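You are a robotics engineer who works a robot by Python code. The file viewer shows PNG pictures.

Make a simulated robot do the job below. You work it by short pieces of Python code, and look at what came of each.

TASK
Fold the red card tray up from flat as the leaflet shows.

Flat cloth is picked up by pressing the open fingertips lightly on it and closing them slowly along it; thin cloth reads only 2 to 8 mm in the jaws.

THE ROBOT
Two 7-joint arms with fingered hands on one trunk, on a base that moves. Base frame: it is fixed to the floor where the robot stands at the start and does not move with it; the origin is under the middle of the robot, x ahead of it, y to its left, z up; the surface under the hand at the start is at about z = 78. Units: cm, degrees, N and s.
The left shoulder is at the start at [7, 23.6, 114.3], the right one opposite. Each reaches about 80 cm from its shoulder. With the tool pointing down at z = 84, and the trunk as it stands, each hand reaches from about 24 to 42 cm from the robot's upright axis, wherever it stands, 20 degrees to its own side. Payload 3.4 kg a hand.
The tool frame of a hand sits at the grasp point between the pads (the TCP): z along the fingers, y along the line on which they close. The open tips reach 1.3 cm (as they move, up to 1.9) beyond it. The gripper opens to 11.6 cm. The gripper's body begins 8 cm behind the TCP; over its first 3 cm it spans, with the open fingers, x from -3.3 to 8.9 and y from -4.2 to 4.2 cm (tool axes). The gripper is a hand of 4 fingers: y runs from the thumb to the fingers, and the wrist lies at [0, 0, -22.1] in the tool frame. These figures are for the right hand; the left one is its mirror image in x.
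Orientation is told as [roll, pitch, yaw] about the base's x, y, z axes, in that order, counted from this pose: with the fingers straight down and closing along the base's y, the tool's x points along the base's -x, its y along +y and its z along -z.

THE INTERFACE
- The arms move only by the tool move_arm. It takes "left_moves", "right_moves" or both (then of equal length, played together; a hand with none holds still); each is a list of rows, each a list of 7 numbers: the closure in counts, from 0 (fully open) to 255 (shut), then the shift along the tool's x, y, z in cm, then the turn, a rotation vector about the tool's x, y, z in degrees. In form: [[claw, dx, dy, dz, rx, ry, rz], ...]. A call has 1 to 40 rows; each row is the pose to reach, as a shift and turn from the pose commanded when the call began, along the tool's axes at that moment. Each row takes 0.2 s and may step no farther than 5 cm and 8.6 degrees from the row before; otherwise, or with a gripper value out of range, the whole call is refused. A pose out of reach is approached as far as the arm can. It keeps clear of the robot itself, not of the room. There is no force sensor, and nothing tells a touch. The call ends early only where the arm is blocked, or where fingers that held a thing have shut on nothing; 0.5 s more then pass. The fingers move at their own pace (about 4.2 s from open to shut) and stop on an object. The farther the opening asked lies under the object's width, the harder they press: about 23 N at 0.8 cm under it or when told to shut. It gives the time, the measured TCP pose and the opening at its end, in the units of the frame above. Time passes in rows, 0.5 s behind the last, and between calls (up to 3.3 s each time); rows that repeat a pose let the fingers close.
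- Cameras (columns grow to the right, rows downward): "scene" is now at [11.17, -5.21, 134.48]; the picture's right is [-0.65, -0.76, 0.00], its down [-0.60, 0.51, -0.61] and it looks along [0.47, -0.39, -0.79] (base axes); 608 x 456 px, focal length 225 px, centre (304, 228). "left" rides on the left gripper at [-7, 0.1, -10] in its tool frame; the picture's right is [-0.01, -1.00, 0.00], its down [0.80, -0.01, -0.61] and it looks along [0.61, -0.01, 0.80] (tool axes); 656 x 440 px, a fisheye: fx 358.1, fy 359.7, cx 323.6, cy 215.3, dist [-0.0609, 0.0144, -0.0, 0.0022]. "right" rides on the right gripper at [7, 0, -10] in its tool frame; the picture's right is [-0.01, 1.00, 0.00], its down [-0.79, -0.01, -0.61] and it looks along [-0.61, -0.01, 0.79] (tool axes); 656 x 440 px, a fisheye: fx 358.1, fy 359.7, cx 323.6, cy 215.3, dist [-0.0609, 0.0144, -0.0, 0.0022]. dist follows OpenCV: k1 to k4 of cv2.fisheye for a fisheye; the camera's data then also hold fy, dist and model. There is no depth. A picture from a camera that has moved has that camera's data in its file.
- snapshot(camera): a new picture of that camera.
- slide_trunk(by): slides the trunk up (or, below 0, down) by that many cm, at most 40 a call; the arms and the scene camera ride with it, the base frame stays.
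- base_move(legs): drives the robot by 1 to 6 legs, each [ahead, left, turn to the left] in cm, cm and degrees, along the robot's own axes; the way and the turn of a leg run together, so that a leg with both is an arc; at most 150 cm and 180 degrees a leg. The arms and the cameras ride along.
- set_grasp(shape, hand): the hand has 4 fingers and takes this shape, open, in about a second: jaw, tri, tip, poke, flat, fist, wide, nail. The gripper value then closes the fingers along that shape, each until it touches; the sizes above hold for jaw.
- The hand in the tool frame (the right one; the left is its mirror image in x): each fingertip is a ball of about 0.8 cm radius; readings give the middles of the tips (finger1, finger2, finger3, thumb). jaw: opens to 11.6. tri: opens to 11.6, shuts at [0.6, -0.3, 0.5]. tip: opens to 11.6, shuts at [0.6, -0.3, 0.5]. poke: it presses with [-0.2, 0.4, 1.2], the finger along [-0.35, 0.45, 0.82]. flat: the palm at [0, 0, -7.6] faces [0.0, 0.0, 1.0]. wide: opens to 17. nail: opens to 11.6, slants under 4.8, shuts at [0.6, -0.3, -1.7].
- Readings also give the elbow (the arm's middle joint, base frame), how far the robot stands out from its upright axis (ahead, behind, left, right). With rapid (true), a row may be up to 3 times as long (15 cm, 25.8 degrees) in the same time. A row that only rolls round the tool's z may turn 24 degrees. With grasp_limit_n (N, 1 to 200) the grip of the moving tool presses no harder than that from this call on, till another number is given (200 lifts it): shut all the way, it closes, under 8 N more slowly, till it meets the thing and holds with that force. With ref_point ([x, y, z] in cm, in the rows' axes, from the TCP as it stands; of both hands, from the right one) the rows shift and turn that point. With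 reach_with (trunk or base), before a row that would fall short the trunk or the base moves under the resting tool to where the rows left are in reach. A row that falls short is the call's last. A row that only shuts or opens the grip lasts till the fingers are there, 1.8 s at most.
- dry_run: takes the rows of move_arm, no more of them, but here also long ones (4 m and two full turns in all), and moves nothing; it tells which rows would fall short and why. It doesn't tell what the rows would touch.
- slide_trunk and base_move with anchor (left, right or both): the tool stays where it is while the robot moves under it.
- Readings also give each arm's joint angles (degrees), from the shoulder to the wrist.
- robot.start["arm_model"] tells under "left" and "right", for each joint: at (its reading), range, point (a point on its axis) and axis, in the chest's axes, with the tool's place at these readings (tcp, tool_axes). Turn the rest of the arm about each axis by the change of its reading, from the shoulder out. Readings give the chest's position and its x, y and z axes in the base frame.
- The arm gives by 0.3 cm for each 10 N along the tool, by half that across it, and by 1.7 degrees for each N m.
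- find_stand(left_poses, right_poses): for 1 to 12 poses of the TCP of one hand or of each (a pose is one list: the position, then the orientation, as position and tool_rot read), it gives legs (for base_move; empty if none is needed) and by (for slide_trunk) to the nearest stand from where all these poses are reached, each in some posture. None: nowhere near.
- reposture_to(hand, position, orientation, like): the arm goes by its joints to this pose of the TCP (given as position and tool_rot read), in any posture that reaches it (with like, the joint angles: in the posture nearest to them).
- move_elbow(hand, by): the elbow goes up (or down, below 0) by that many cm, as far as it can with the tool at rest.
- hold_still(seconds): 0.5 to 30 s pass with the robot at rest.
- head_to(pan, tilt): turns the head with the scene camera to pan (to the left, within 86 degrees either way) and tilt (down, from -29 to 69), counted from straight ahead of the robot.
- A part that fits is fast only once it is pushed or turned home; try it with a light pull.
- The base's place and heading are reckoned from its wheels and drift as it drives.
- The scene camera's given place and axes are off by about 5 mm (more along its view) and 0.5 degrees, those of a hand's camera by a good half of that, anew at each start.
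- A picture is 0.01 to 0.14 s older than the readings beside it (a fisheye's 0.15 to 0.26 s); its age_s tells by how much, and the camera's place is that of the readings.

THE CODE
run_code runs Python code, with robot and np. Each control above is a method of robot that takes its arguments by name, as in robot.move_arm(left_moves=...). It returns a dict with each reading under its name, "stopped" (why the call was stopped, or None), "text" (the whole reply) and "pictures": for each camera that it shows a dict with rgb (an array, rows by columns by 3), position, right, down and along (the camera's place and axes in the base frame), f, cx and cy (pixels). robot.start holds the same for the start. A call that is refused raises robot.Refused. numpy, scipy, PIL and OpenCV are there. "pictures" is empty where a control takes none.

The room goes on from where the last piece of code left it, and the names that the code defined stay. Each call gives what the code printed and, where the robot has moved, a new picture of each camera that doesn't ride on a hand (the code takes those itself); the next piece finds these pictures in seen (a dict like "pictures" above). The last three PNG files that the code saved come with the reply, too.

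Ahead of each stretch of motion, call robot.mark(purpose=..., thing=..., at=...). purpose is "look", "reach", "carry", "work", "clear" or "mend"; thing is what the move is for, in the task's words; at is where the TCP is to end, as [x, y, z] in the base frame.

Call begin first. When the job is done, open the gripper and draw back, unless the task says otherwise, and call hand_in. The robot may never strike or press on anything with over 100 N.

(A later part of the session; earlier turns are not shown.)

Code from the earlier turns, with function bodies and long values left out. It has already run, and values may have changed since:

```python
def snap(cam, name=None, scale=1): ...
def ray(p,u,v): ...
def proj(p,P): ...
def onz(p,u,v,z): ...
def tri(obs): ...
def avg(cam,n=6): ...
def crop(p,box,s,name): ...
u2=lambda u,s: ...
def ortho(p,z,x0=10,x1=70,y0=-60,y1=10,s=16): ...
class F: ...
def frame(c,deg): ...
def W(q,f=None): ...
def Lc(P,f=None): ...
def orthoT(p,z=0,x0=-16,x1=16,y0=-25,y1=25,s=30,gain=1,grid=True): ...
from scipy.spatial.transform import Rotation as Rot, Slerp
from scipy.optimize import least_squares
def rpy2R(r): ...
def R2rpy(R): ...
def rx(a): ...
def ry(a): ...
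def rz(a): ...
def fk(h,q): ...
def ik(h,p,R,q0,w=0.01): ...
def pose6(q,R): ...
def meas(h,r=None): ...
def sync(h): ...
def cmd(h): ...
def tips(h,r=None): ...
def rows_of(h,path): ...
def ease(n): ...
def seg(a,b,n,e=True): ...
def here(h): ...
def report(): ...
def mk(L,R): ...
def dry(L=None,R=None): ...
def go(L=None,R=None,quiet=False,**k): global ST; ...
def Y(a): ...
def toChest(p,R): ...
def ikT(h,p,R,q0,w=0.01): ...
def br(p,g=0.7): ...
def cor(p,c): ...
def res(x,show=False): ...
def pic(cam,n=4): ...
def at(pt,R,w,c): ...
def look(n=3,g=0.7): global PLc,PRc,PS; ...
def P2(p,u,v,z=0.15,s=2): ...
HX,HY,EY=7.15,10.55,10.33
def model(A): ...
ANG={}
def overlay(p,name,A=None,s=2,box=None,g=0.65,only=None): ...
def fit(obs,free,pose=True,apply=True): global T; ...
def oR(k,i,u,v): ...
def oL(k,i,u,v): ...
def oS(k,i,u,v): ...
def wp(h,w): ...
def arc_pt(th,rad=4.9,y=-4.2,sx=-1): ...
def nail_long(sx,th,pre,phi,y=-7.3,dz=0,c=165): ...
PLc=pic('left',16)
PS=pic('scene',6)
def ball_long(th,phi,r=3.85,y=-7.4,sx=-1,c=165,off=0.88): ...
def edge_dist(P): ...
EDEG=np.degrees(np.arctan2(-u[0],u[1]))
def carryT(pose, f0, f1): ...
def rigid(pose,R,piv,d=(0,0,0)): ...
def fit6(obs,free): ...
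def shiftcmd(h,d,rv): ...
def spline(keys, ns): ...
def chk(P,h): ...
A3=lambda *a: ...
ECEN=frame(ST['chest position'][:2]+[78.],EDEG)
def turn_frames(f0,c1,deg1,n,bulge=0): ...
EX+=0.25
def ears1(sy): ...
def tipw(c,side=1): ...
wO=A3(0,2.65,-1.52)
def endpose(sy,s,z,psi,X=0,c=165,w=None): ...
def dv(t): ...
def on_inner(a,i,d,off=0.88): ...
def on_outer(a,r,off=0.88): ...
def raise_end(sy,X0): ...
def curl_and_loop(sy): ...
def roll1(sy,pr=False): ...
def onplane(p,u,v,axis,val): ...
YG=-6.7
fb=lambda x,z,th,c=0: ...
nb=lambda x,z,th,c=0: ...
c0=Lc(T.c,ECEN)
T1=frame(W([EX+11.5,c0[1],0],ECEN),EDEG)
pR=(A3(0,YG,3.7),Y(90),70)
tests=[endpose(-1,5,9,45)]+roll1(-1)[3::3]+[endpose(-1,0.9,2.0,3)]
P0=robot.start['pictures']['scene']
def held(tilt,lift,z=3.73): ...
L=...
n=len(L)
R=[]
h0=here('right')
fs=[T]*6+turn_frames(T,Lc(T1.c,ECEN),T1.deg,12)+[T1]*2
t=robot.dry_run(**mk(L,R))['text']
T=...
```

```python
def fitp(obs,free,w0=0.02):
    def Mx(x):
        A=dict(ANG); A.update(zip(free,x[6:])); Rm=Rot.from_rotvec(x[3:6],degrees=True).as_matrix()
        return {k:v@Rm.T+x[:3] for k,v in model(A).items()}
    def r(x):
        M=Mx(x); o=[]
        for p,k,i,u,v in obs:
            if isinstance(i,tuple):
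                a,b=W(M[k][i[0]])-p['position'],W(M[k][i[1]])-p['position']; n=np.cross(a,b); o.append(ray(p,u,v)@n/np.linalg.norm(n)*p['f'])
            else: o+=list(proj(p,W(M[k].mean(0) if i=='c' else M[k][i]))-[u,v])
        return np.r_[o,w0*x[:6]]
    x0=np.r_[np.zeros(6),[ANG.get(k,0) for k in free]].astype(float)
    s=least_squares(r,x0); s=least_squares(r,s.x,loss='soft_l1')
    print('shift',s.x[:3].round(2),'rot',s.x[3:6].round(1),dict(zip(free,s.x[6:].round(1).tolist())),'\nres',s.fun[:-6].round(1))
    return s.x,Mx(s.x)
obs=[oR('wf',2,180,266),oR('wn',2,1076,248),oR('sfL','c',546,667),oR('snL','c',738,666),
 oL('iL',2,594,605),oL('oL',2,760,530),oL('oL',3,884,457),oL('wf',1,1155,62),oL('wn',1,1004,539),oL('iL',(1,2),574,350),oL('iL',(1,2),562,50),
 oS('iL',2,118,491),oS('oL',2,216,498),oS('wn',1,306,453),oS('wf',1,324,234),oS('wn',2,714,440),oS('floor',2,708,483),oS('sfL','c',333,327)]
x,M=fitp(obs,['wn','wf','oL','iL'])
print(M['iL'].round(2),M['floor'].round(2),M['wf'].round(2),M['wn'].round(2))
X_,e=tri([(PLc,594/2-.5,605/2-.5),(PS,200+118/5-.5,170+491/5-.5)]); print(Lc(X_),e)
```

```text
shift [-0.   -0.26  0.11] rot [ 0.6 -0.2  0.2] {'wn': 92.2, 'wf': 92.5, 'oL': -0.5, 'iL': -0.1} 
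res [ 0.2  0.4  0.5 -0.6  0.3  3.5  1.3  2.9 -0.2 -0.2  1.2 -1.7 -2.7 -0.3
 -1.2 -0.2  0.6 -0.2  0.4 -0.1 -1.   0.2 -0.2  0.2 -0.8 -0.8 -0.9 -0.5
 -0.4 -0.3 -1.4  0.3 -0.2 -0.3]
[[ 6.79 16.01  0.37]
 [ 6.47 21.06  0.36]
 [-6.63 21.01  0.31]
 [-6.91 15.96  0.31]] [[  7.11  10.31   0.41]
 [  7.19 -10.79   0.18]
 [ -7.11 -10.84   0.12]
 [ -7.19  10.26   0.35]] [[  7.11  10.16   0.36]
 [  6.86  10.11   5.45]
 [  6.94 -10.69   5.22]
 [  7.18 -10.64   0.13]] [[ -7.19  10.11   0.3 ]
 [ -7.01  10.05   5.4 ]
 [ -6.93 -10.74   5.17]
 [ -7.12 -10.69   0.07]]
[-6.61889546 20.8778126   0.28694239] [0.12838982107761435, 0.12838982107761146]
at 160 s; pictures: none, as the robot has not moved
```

```python
T=frame(W([0,-0.22,0]),T.deg+0.15); ANG.update(wn=92,wf=92); TH=T
def about(f0,piv,deg):
    pw=W(piv,f0); f=frame(f0.c,f0.deg+deg); return frame(pw-f.R@np.asarray(piv,float),f.deg)
hR=here('right'); piv=A3(hR[0][0],hR[0][1],0)
n=12; e=ease(n); fs=[about(T,piv,19*s) for s in e]
R=[carryT(hR,T,f) for f in fs]
L=[carryT(endpose(1,12.85-0.3*s+0.4*np.sin(np.pi*s),1.35+0.35*s+0.7*np.sin(np.pi*s),35-4*s,X=-7.1*s),T,f) for s,f in zip(e,fs)]
chk(L,'left');chk(R,'right')
print(edge_dist(W([-5.2,19.3,0],fs[-1])),edge_dist(W([0,0,0],fs[-1])))
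L2=[carryT(p,T,fs[-1]) for p in raise_end(1,-7.1)[:8]]
t=robot.dry_run(**mk(L+L2,R+[R[-1]]*8))['text']; print(t)
if t.startswith('every row is in reach'):
    robot.mark(purpose='mend',thing='red card tray, swung so that its left flap overhangs the edge',at=[float(x) for x in W(L[-1][0])])
    go(L,R,quiet=True); T=fs[-1]; report(); look(2)
    overlay(PLc,'l.png');overlay(PS,'s.png',s=5,box=(200,170,410,330))
```

```text
left 12 max step 1.69 2.0
right 12 max step 0.0 2.0
-1.9692046236303968 9.274261257966499
every row is in reach
left fingertips at the last pose, as now bent (base frame): [[32.6, -6.7, 79.7], [28.8, -6.8, 79.8], [28.8, -11.3, 82.4], [32.6, -11.4, 82.4]]
right fingertips at the last pose, as now bent (base frame): [[29.4, -34.9, 82.3], [29.5, -31.1, 82.6], [45.3, -31.2, 82.6], [45.4, -35.0, 82.4]]
left at [-7.13 20.15  1.59] err [-0.03  0.11 -0.17] rot err [ 0.1 -0.1 -0.2] gap 4.05 q [66.1, 85.1, -105.9, 141.7, -119.8, 37.7, -8.3]
   tips tool [[-1.94, 2.72, -1.67], [1.95, 2.61, -1.57], [1.91, -2.64, -1.64], [-1.9, -2.64, -1.5]] 
   tips tray [[-5.18, 23.34, 1.63], [-9.07, 23.21, 1.59], [-9.05, 18.74, 4.35], [-5.24, 18.65, 4.24]]
right at [ 0.03 -6.57  4.21] err [0.15 0.25 0.16] rot err [-0.5 -0.1 -0.6] gap 14.56 q [81.3, 27.9, -96.4, 93.1, -95.2, 76.7, 45.2]
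   tips tool [[1.88, 8.04, -0.49], [-1.93, 7.9, -0.45], [-1.83, -7.96, -0.52], [1.9, -8.11, -0.49]] 
   tips tray [[-8.03, -8.38, 4.54], [-7.85, -4.58, 4.8], [8.01, -4.88, 4.89], [8.12, -8.6, 4.56]]
clock 163.4 stopped None trunk [-64.9, 29.1]
at 163 s; pictures: scene, r.png, l.png, s.png
```

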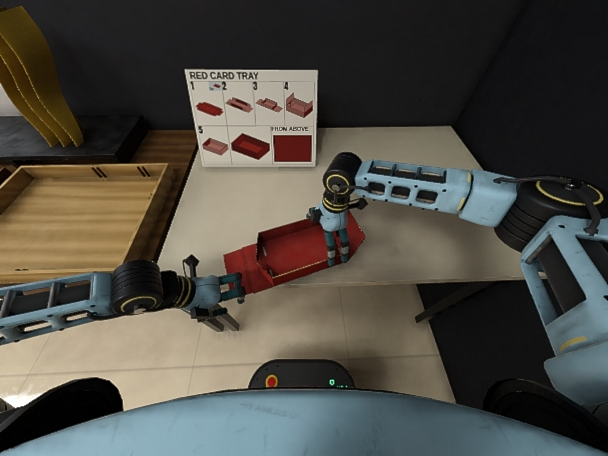

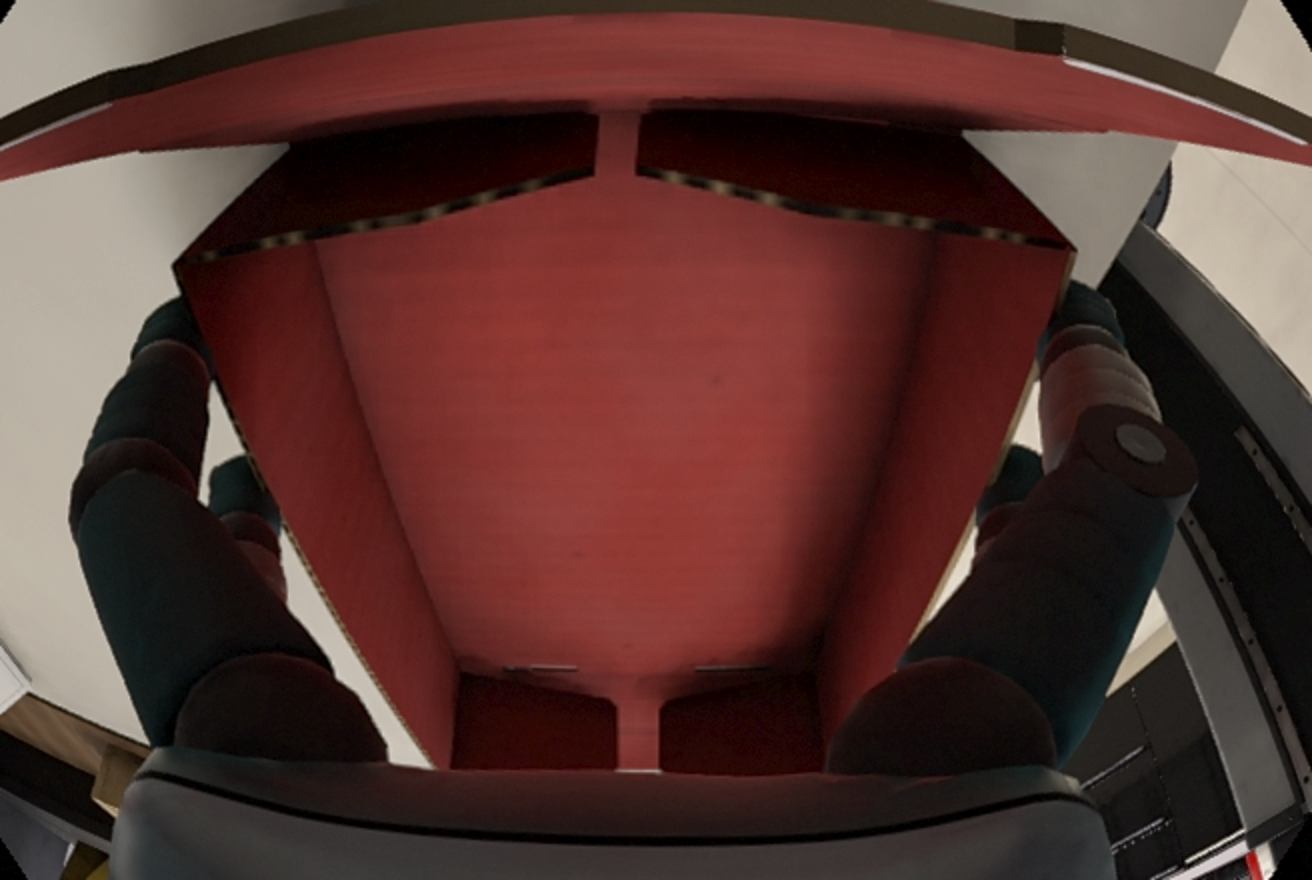

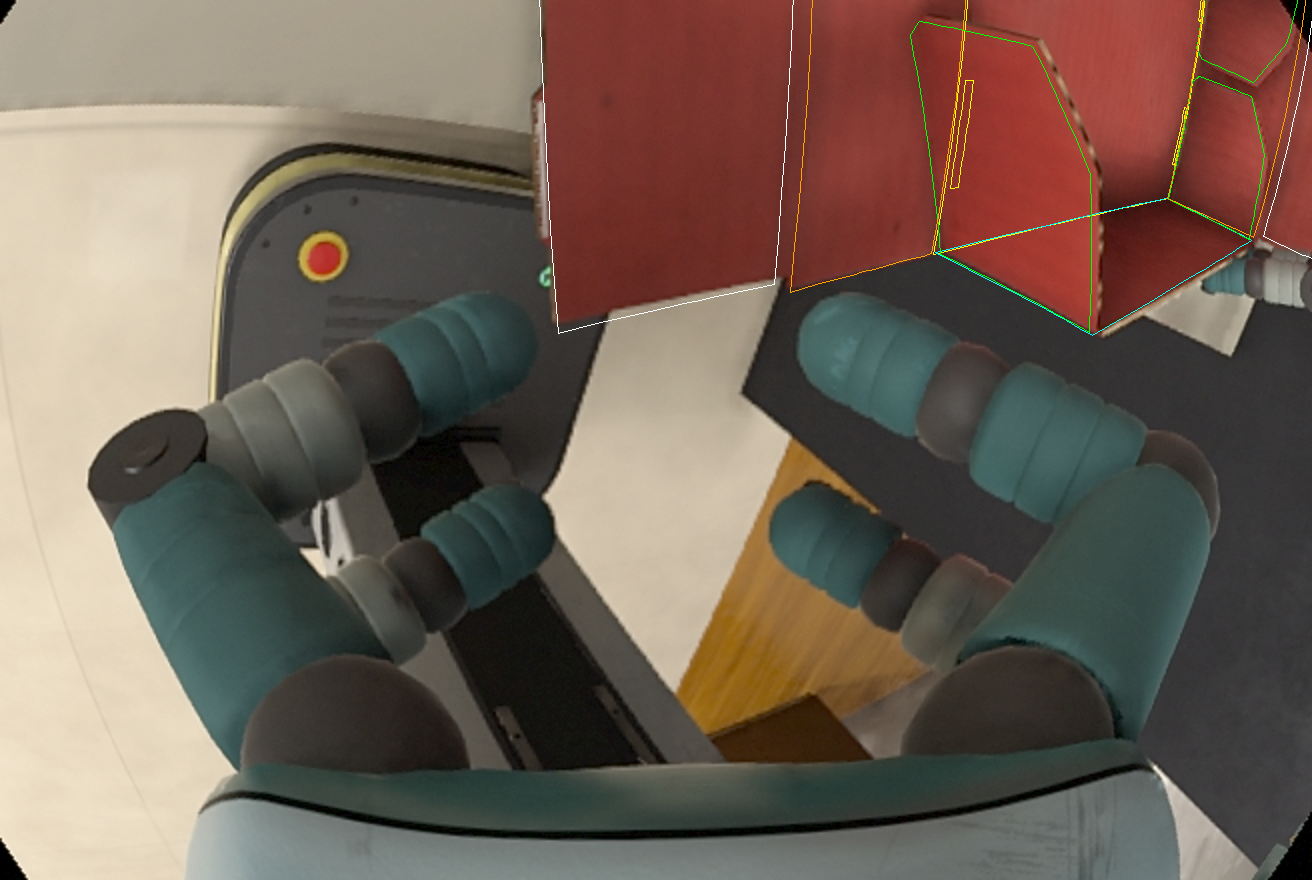

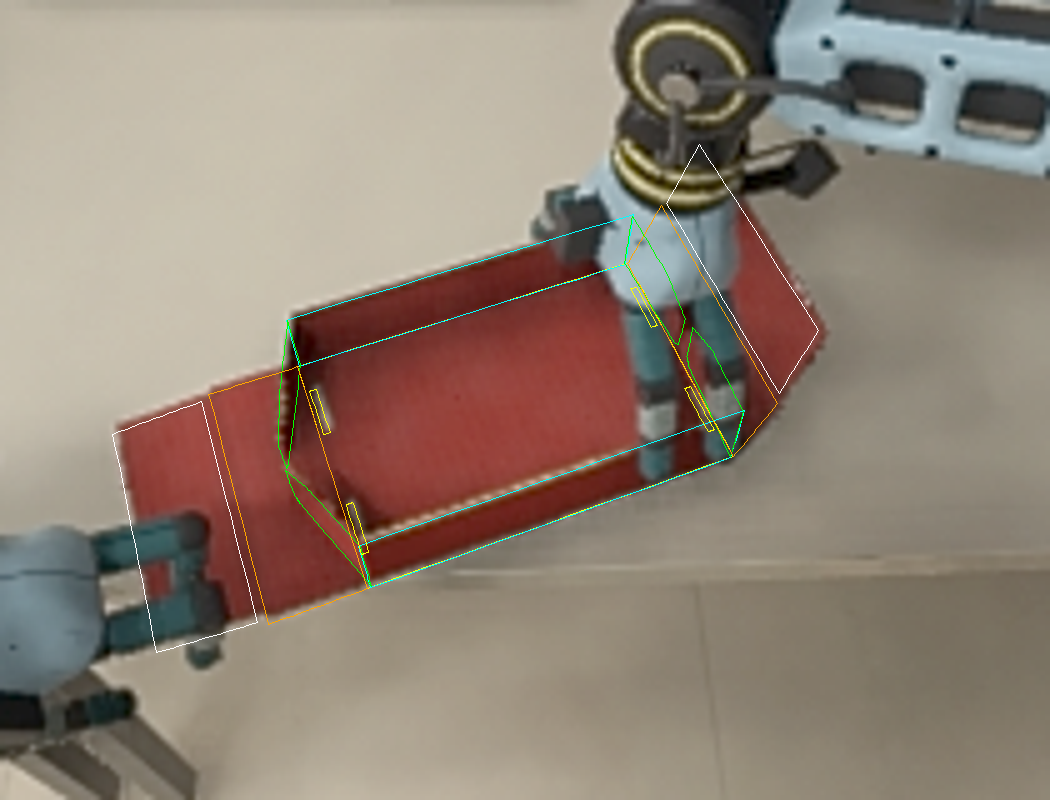

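```python
X0=-6.9
base=raise_end(1,X0)[:7]
ups=[(14,3.25,31,0.0),(22,3.2,31,0.03),(30,3.15,32,.1),(37,3.1,33,.2),(44,3.05,34,.33),(51,3.0,35,.47),(58,2.95,36,.61),(64,2.9,37,.74),(70,2.85,38,.86),(76,2.8,39,.95),(82,2.8,40,1),(87,2.8,41,1),(91,2.8,42,1)]
for a,d,psi,f in ups:
    s,z=on_inner(a,0,d); base.append(endpose(1,s,z,psi,X=X0*(1-f)))
base+=[endpose(1,s,z,psi) for s,z,psi in[(1.0,8.55,43),(2.8,8.2,44),(5.4,7.6,45),(8.0,7.2,46),(10.5,7.0,47),(12.2,6.5,48),(12.7,5.2,49),(12.7,3.8,50),(12.5,3.0,50)]]
n=len(base); e=np.r_[np.zeros(8),ease(11),np.ones(n-19)]
hR=here('right'); piv=A3(hR[0][0],hR[0][1],0)
fs=[about(T,piv,-19*s) for s in e]
lev=[hR]*19+seg(hR,(A3(-0.05,-6.3,3.7),Y(90),70),5); lev+= [lev[-1]]*(n-len(lev))
L=[carryT(p,T,f) for p,f in zip(base,fs)]; R=[carryT(p,T,f) for p,f in zip(lev,fs)]
chk(L,'left');chk(R,'right')
print([(round(edge_dist(W(p[0]+p[1]@(wO+[-1.9,0,0]))),1),round((p[0]+p[1]@wO)[2],1)) for p in L[:12]])
t=robot.dry_run(**mk(L,R))['text']; print(t)
if t.startswith('every row is in reach'):
    robot.mark(purpose='work',thing='left end wall of the red card tray',at=[float(x) for x in W(L[-1][0])])
    go(L,R,quiet=True); T=fs[-1]; report(); look(2); ANG.update(oL=44,iL=0)
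    overlay(PLc,'l.png');overlay(PS,'s.png',s=5,box=(200,170,410,330))
```

```text
left 29 max step 2.67 2.4
right 29 max step 0.16 2.2
[(np.float64(-3.0), np.float64(0.7)), (np.float64(-2.9), np.float64(-0.4)), (np.float64(-2.8), np.float64(-1.2)), (np.float64(-2.5), np.float64(-1.4)), (np.float64(-2.1), np.float64(-1.3)), (np.float64(-1.9), np.float64(-0.8)), (np.float64(-1.9), np.float64(0.4)), (np.float64(-1.8), np.float64(1.4)), (np.float64(-1.1), np.float64(2.6)), (np.float64(0.1), np.float64(3.8)), (np.float64(1.6), np.float64(4.7)), (np.float64(3.5), np.float64(5.5))]
every row is in reach
left fingertips at the last pose, as now bent (base frame): [[49.2, -5.4, 81.0], [45.6, -4.2, 81.0], [44.5, -7.4, 85.0], [48.0, -8.8, 85.0]]
right fingertips at the last pose, as now bent (base frame): [[29.4, -31.7, 82.1], [30.8, -28.1, 82.1], [45.8, -33.4, 82.2], [44.6, -37.0, 82.2]]
left at [ 0.04 20.33  3.93] err [ 0.04  0.15 -0.12] rot err [-0.1 -0.2 -0. ] gap 4.06 q [61.6, 68.2, -86.5, 93.1, -46.5, 53.9, -90.1]
   tips tool [[-1.94, 2.72, -1.67], [1.95, 2.61, -1.57], [1.91, -2.64, -1.64], [-1.9, -2.64, -1.5]] 
   tips tray [[1.98, 23.35, 2.92], [-1.91, 23.21, 2.93], [-1.88, 19.89, 7.0], [1.93, 19.78, 6.92]]
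right at [ 0.15 -6.16  4.19] err [0.2  0.14 0.49] rot err [ 0.1 -0.8 -0.2] gap 14.69 q [82.8, 24.8, -98.6, 93.0, -98.0, 78.3, 67.5]
   tips tool [[1.88, 8.04, -0.49], [-1.93, 7.9, -0.45], [-1.94, -8.27, -0.58], [1.88, -8.11, -0.43]] 
   tips tray [[-7.9, -8.02, 4.56], [-7.75, -4.21, 4.53], [8.42, -4.25, 4.89], [8.25, -8.07, 4.73]]
clock 169.7 stopped None trunk [-64.9, 29.1]
at 170 s; pictures: scene, r.png, l.png, s.png
```

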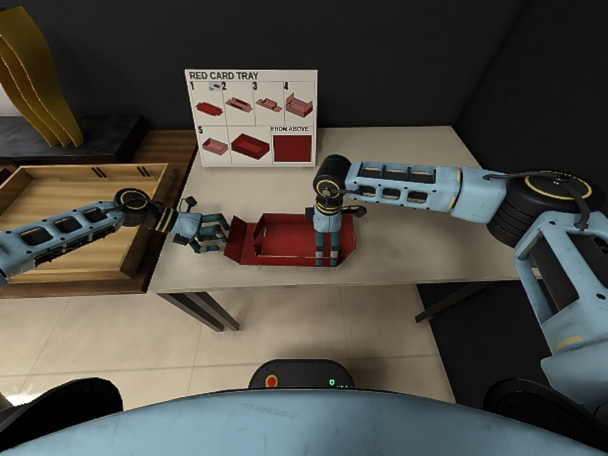

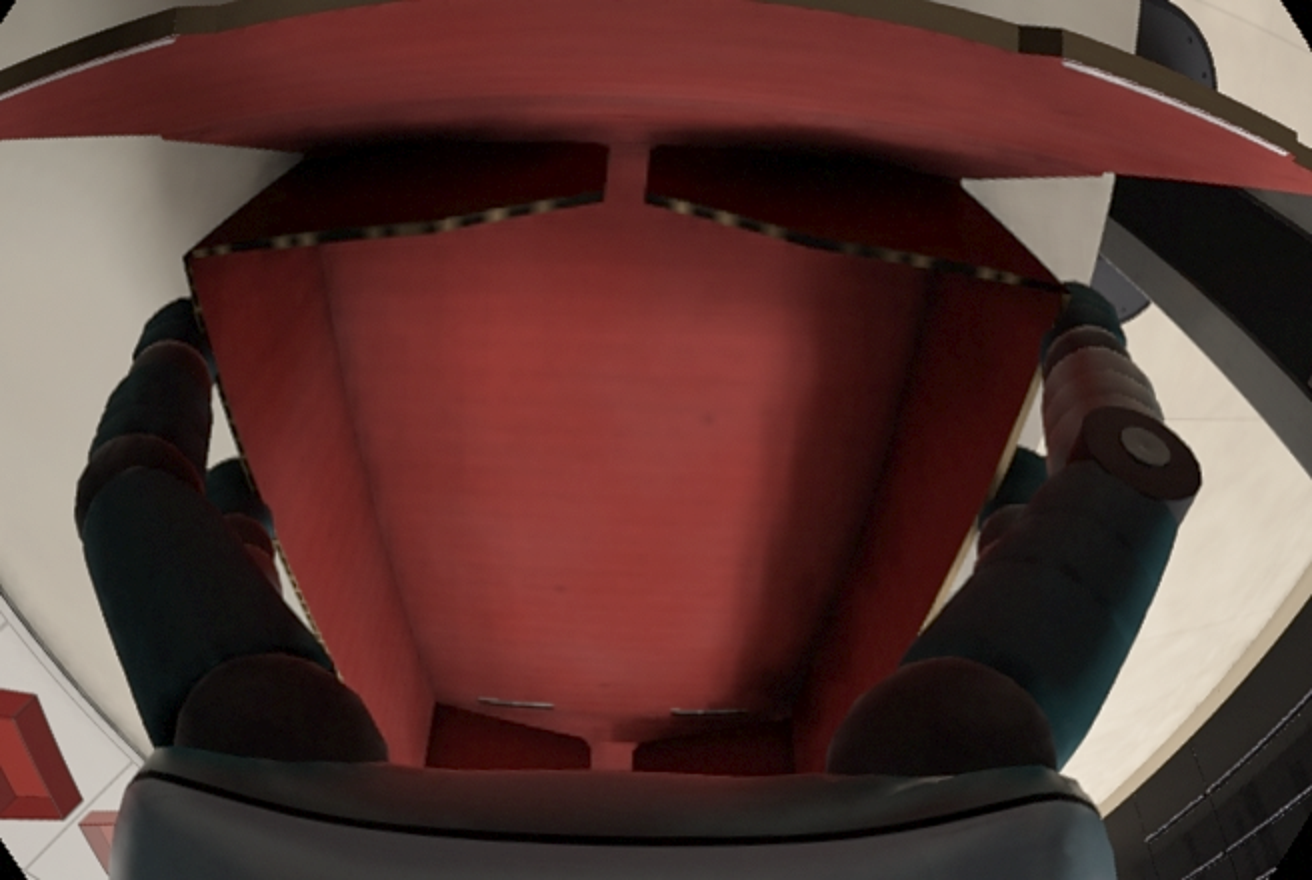

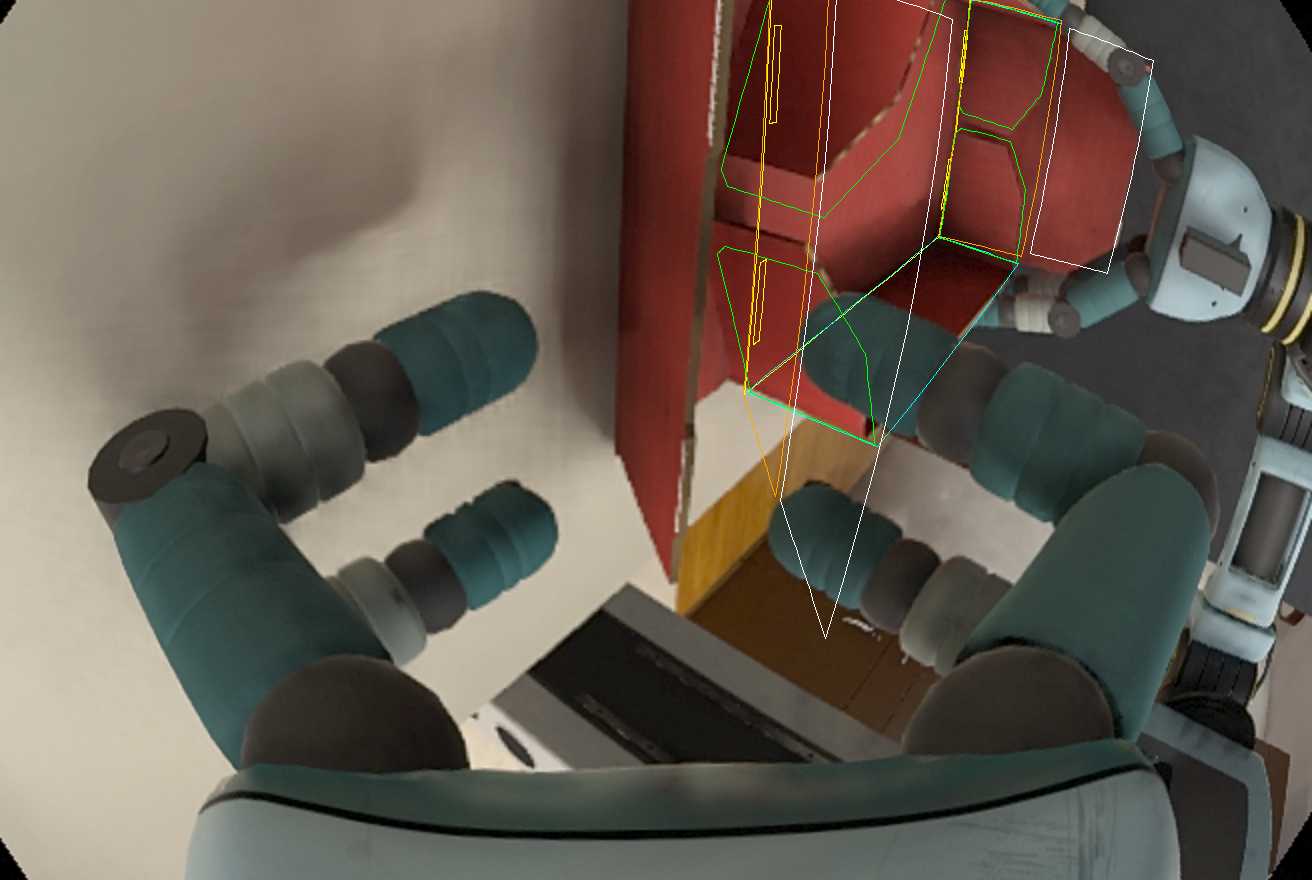

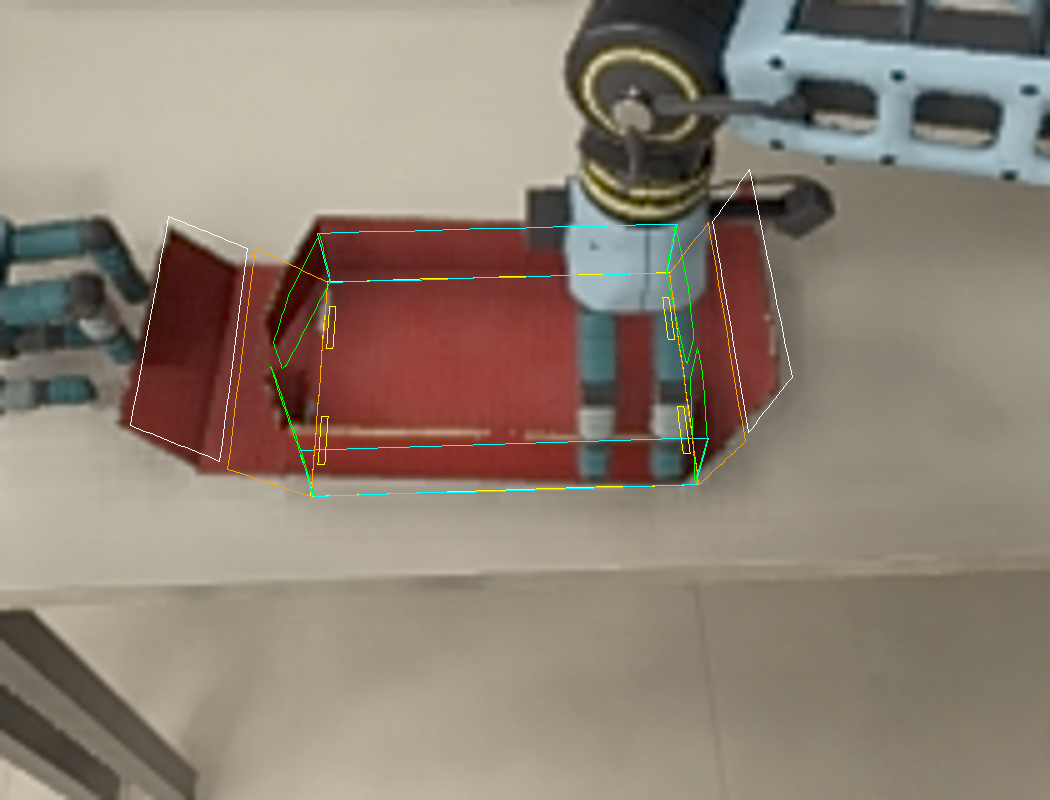

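```python
look(3); ANG.update(oL=8,iL=45)
obs=[oR('wf',2,187,259),oR('wn',2,1069,292),oR('sfL','c',517,703),oR('snL','c',709,712),
 oL('iL',2,672,581),oL('oL',2,617,452),oL('oL',3,727,380),oL('iL',(1,2),697,330),oL('iL',(1,2),706,200),oL('oL',(1,2),621,200),oL('oL',(1,2),628,20),
 oS('iL',2,119,419),oS('iL',1,170,229),oS('oL',2,197,472),oS('wn',1,289,428),oS('wf',1,315,217),oS('wn',(1,2),560,436),oS('floor',(2,3),560,481)]
x,M=fitp(obs,['wn','wf','oL','iL'])
print(M['iL'].round(2),M['floor'].round(2))
fit(obs,['wn','wf','oL','iL']); overlay(PLc,'a.png'); crop(br(PLc,.6),(290,0,560,260),4,'l.png'); crop(br(PS,.6),(210,200,310,280),10,'s.png')
```

```text
shift [ 0.55  0.83 -0.02] rot [-0.1 -0.  -3.2] {'wn': 91.6, 'wf': 92.8, 'oL': -0.4, 'iL': 57.4} 
res [-0.1 -0.2 -0.2  0.2 -0.4  0.8  0.9  0.3  1.3 -0.8  0.2 -0.4 -1.   0.3
 -0.5 -0.2  0.7  0.  -0.5  1.6 -0.6 -0.1 -0.2  1.  -2.3  0.8 -0.6  0.5
 -0.3  0.4]
[[ 8.3  16.61  0.26]
 [ 8.15 19.38  4.49]
 [-4.93 20.12  4.48]
 [-5.38 17.38  0.25]] [[  8.28  10.96   0.12]
 [  7.1  -10.1    0.15]
 [ -7.18  -9.3    0.14]
 [ -5.99  11.76   0.11]]
pose [ 0.56  0.83 -3.21] {'wn': 91.5, 'wf': 92.9, 'oL': -0.9, 'iL': 57.8} res [-0.1 -0.3 -0.2  0.2 -0.5  1.2  0.9  0.7  1.4 -0.8  0.2 -0.3 -0.5  0.4
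 -0.5 -0.2  0.7 -0.  -0.5  1.6 -0.6 -0.1 -0.2  0.9 -2.3  0.7 -0.7  0.4
 -0.2  0.4]
at 170 s; pictures: a.png, l.png, s.png
```

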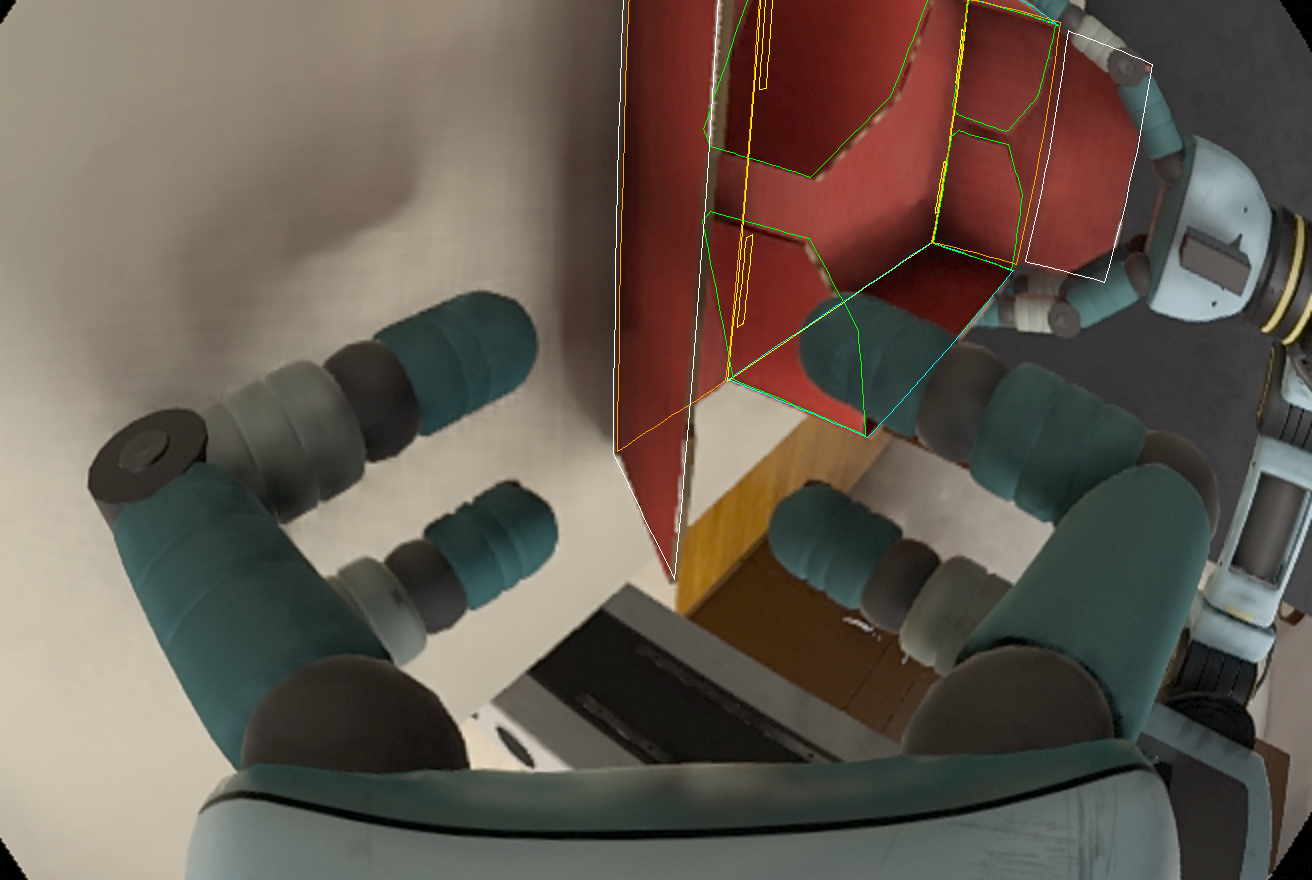

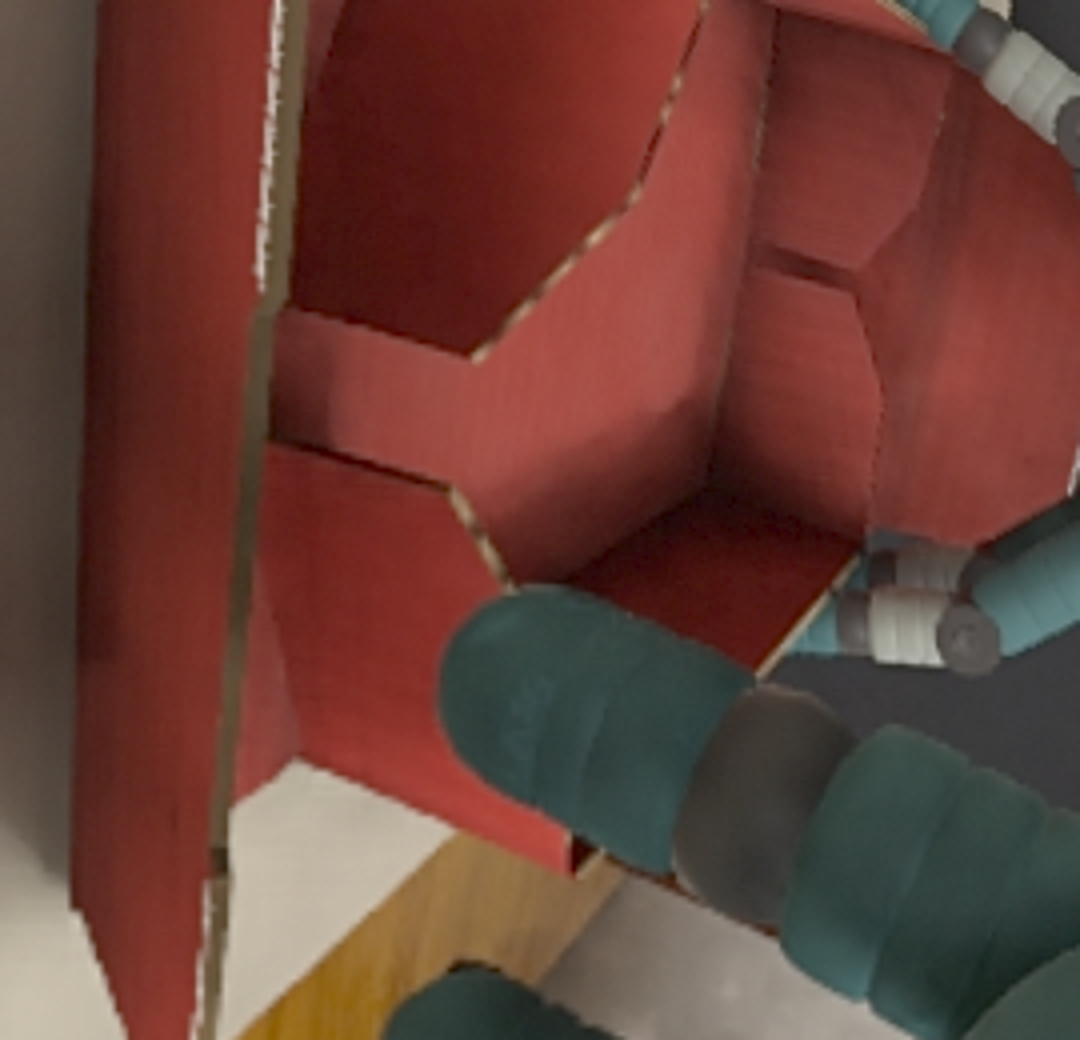

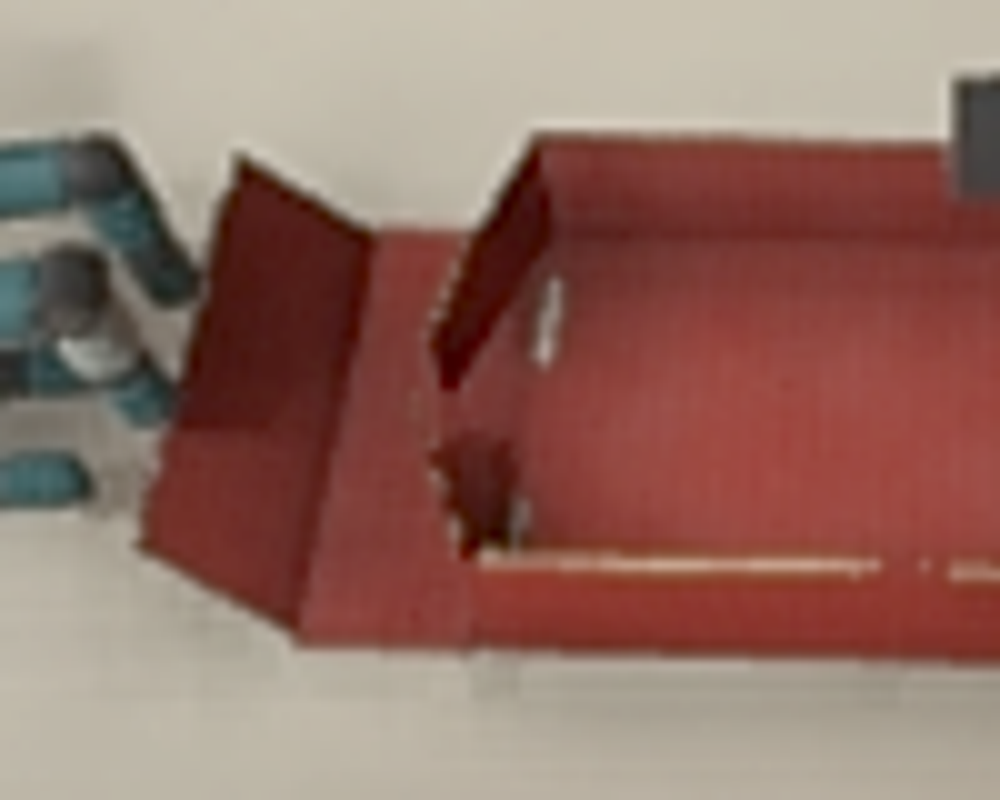

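```python
C2=150; wO2=A3(0,3.07,-1.45); wI2=A3(0,-3.07,-1.45)
eo=lambda sy,s,z,psi,c=C2: endpose(sy,s,z,psi,c=c,w=wO2)
ei=lambda sy,s,z,psi,c=C2: endpose(sy,s,z,psi,c=c,w=wI2)
print(tips('left').round(2))
h=here('left')
L=spline([h,eo(1,10.8,5.6,37),eo(1,7.5,6.5,26),eo(1,4.0,5.7,16),eo(1,3.1,4.0,13),eo(1,2.4,3.2,13),eo(1,0.6,3.0,14)],[3,2,2,2,2,4])
L+=[L[-1]]+spline([L[-1],eo(1,2.4,4.6,16),eo(1,6.0,6.4,21),eo(1,9.9,5.6,26),eo(1,10.1,3.2,29),eo(1,8.6,1.45,30)],[3,2,2,2,3])
chk(L,'left')
t=robot.dry_run(**mk(L,None))['text']; print(t)
if t.startswith('every row is in reach'):
    robot.mark(purpose='work',thing='left ears of the red card tray',at=[float(x) for x in W(L[-1][0])])
    go(L,None); look(2); ANG.update(efL=90,enL=90)
    overlay(PLc,'l.png')
```

```text
[[ 0.16 22.56  2.92]
 [-3.71 22.2   2.93]
 [-3.5  18.89  7.  ]
 [ 0.31 19.    6.92]]
left 28 max step 2.37 5.7
every row is in reach
left fingertips at the last pose, as now bent (base frame): [[49.6, -9.3, 79.7], [46.0, -7.9, 79.8], [44.3, -12.1, 82.4], [47.7, -13.7, 82.3]]
left at [ 0.06 15.88  1.58] err [ 0.06  0.12 -0.15] rot err [ 0.3 -0.  -0.1] gap 4.79 q [73.5, 56.9, -95.8, 95.6, -73.6, 54.7, -63.0]
   tips tool [[-1.96, 2.98, -1.29], [1.9, 2.84, -1.42], [1.9, -2.88, -1.37], [-1.85, -2.98, -1.3]] 
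   tips tray [[2.02, 19.11, 1.22], [-1.84, 19.06, 1.41], [-1.85, 14.06, 4.2], [1.9, 13.93, 4.19]]
right at [-0.   -6.95  4.17] err [0.21 0.21 0.47] rot err [ 0.2 -0.8 -0.1] gap 14.54 q [82.7, 24.6, -98.6, 92.8, -98.1, 78.2, 67.6]
   tips tool [[1.88, 7.95, -0.55], [-1.92, 7.99, -0.43], [-1.86, -8.16, -0.55], [1.88, -8.11, -0.43]] 
   tips tray [[-7.84, -9.26, 4.6], [-8.09, -5.46, 4.5], [8.04, -4.65, 4.84], [8.19, -8.39, 4.71]]
clock 175.8 stopped None trunk [-64.9, 29.1]
at 176 s; pictures: scene, r.png, s.png, l.png
```

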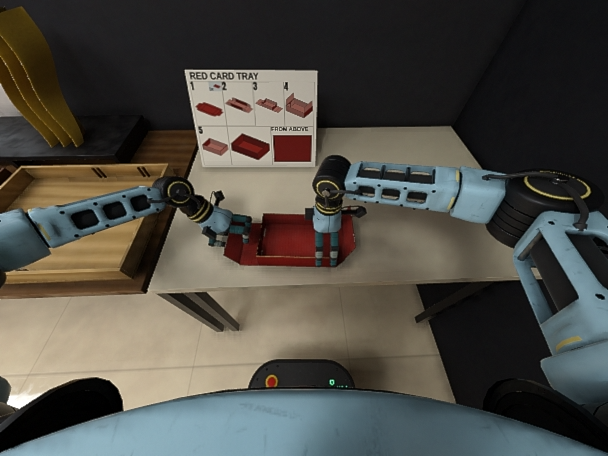

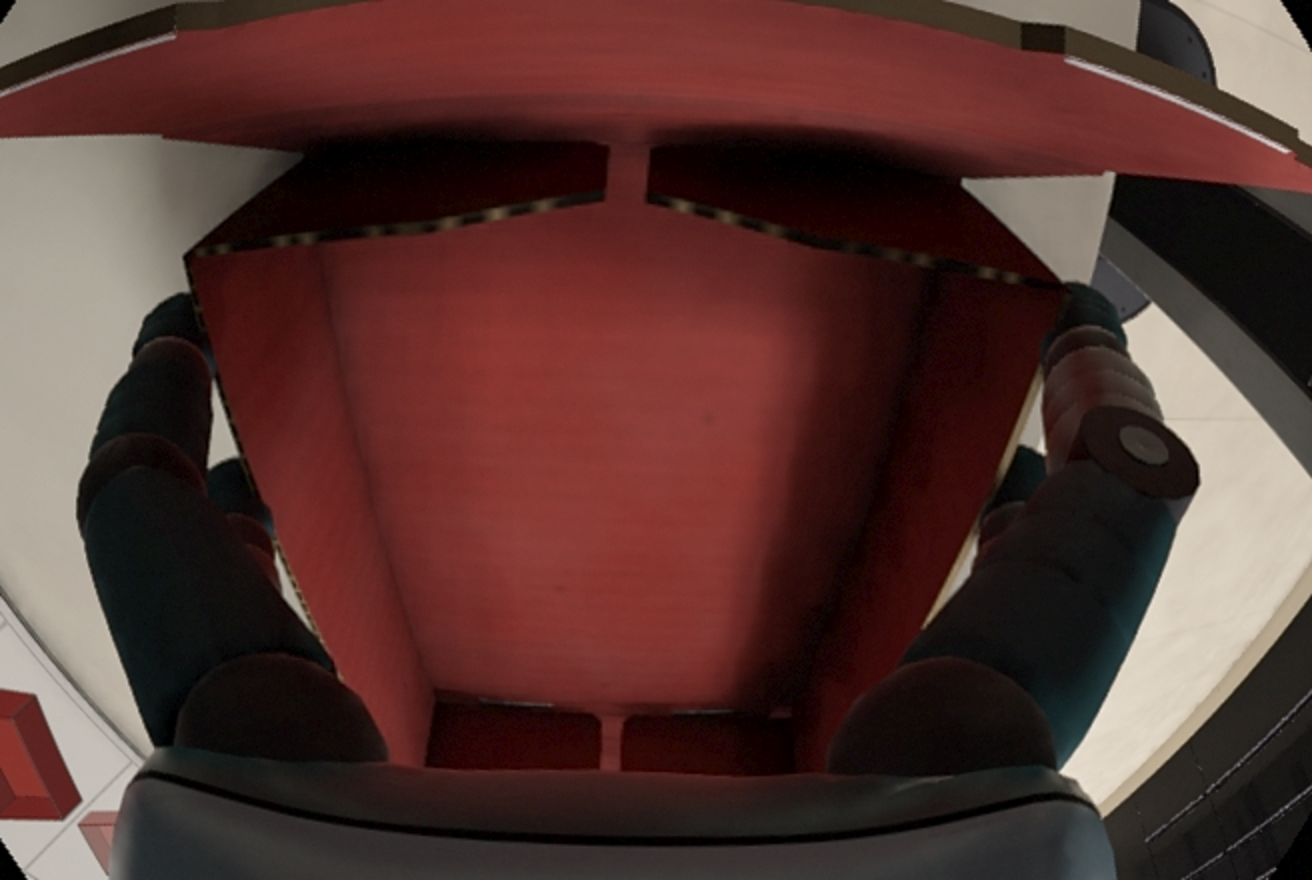

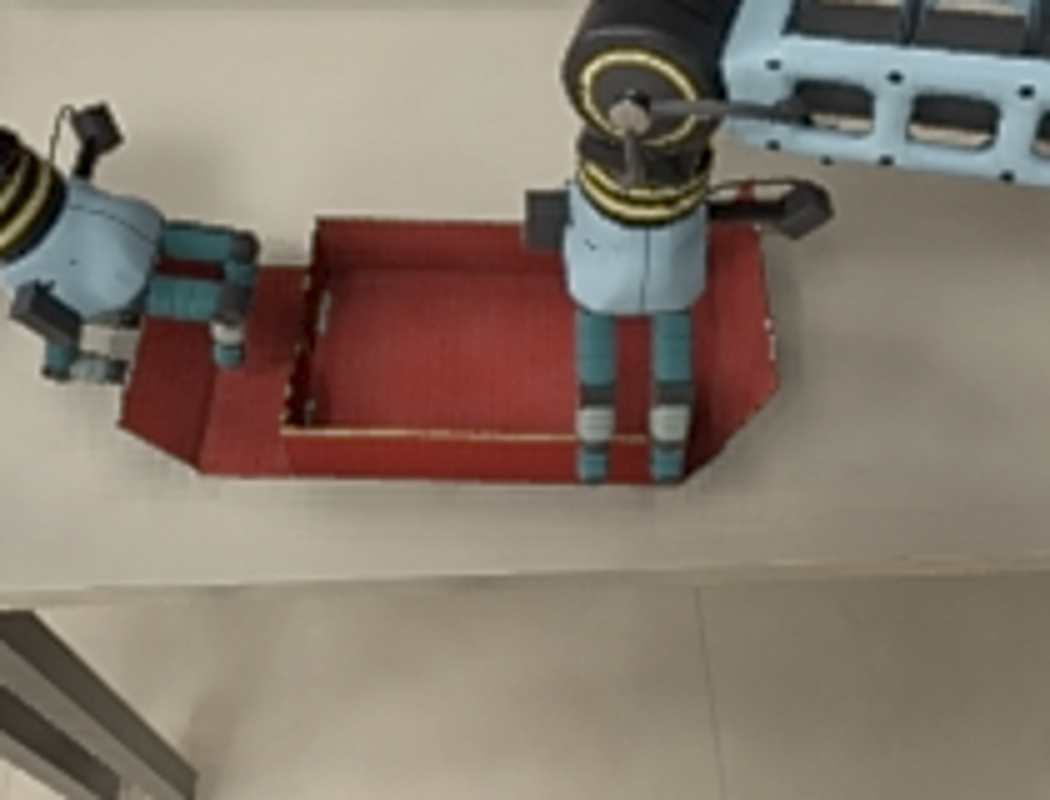

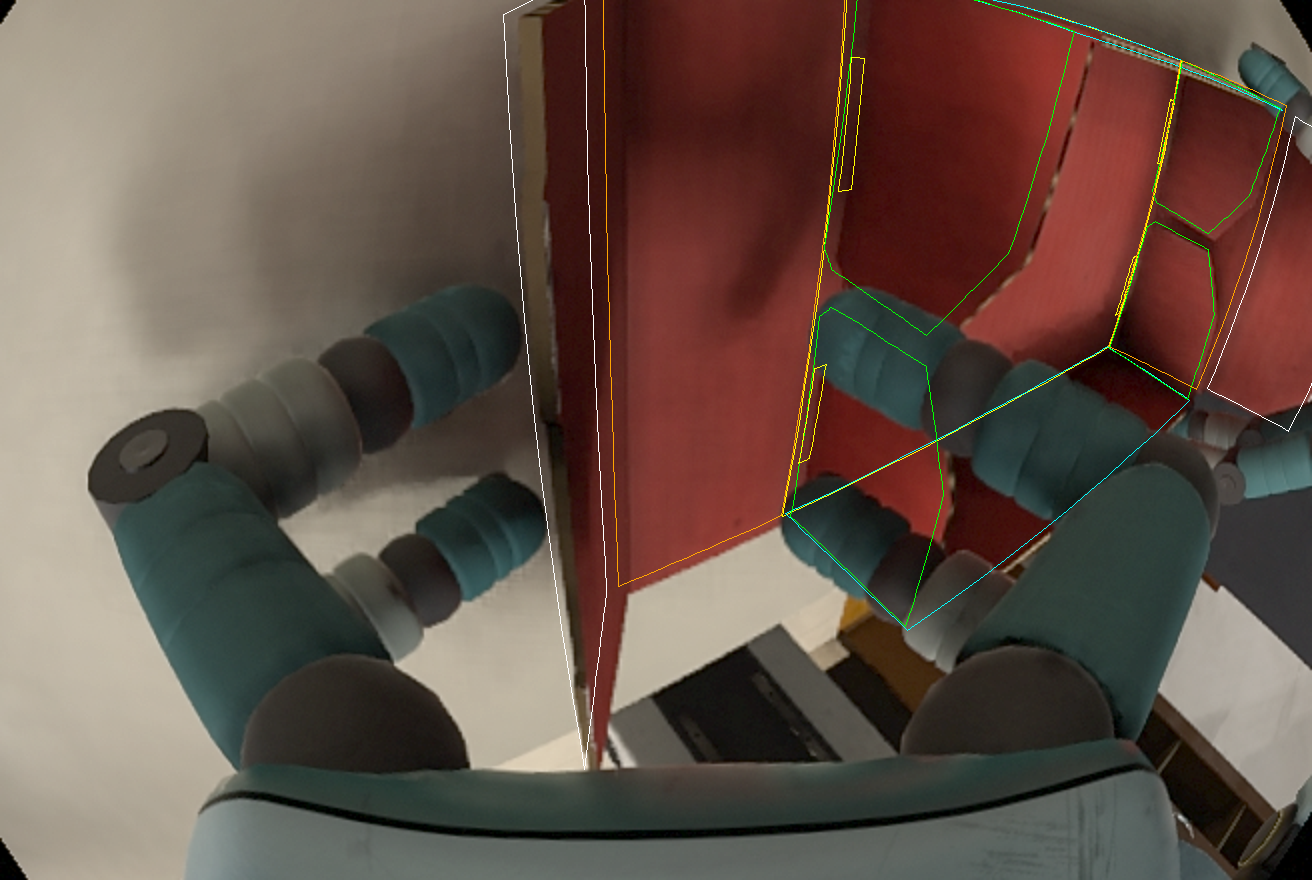

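```python
C2=140; wO2=A3(0,3.2,-1.05); wI2=A3(0,-3.2,-1.05)
eo=lambda sy,s,z,psi,c=C2: endpose(sy,s,z,psi,c=c,w=wO2)
ei=lambda sy,s,z,psi,c=C2: endpose(sy,s,z,psi,c=c,w=wI2)
L=[eo(1,7.9,1.4,30)]
for a,i,d,psi in[(2,58,1.65,30),(8,67,1.45,31),(16,71,1.25,33),(26,69,1.08,36),(37,67,.9,39),(48,65,.73,42),(59,63,.55,45),(69,61,.4,48),(78,59,.25,51)]:
    s,z=on_inner(a,i,d); L.append(eo(1,s,z,psi)); print(round(s,2),round(z,2))
L+=[eo(1,s,z,psi) for s,z,psi in[(0.9,6.45,53),(1.25,5.9,55),(1.3,5.1,55),(1.15,4.2,55),(1.05,3.3,53)]]
chk(L,'left')
t=robot.dry_run(**mk(L,None))['text']; print(t)
if t.startswith('every row is in reach'):
    robot.mark(purpose='work',thing='left end wall of the red card tray',at=[float(x) for x in W(L[-1][0])])
    go(L,None); look(2); ANG.update(oL=87,iL=62,efL=93,enL=93)
    overlay(PLc,'l.png',only='oi')
```

```text
7.21 1.53
6.75 2.33
6.25 3.13
5.7 3.97
4.96 4.79
4.09 5.47
3.13 5.99
2.2 6.32
1.35 6.48
left 15 max step 1.2 3.0
every row is in reach
left fingertips at the last pose, as now bent (base frame): [[46.8, -16.0, 81.6], [43.3, -14.6, 81.8], [41.9, -17.7, 86.3], [45.4, -19.3, 86.3]]
left at [-0.18  8.75  5.24] err [-0.18 -0.09  0.02] rot err [-0.3  0.  -0.2] gap 5.23 q [61.9, 55.1, -84.5, 93.3, -52.0, 49.4, -80.1]
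   tips tool [[-1.96, 3.21, -1.03], [1.98, 3.25, -1.13], [1.89, -3.21, -1.11], [-1.95, -3.15, -1.08]] 
   tips tray [[1.79, 11.48, 3.28], [-2.15, 11.6, 3.31], [-2.08, 7.73, 8.48], [1.77, 7.72, 8.41]]
right at [ 0.01 -6.94  4.17] err [0.22 0.21 0.47] rot err [ 0.2 -0.8 -0.1] gap 14.53 q [82.7, 24.6, -98.6, 92.8, -98.0, 78.2, 67.6]
   tips tool [[1.95, 8.04, -0.36], [-1.92, 7.99, -0.43], [-1.86, -8.16, -0.55], [1.88, -8.11, -0.43]] 
   tips tray [[-7.92, -9.33, 4.41], [-8.08, -5.46, 4.5], [8.05, -4.65, 4.84], [8.2, -8.38, 4.71]]
clock 179.3 stopped None trunk [-64.9, 29.1]
at 179 s; pictures: scene, r.png, s.png, l.png
```

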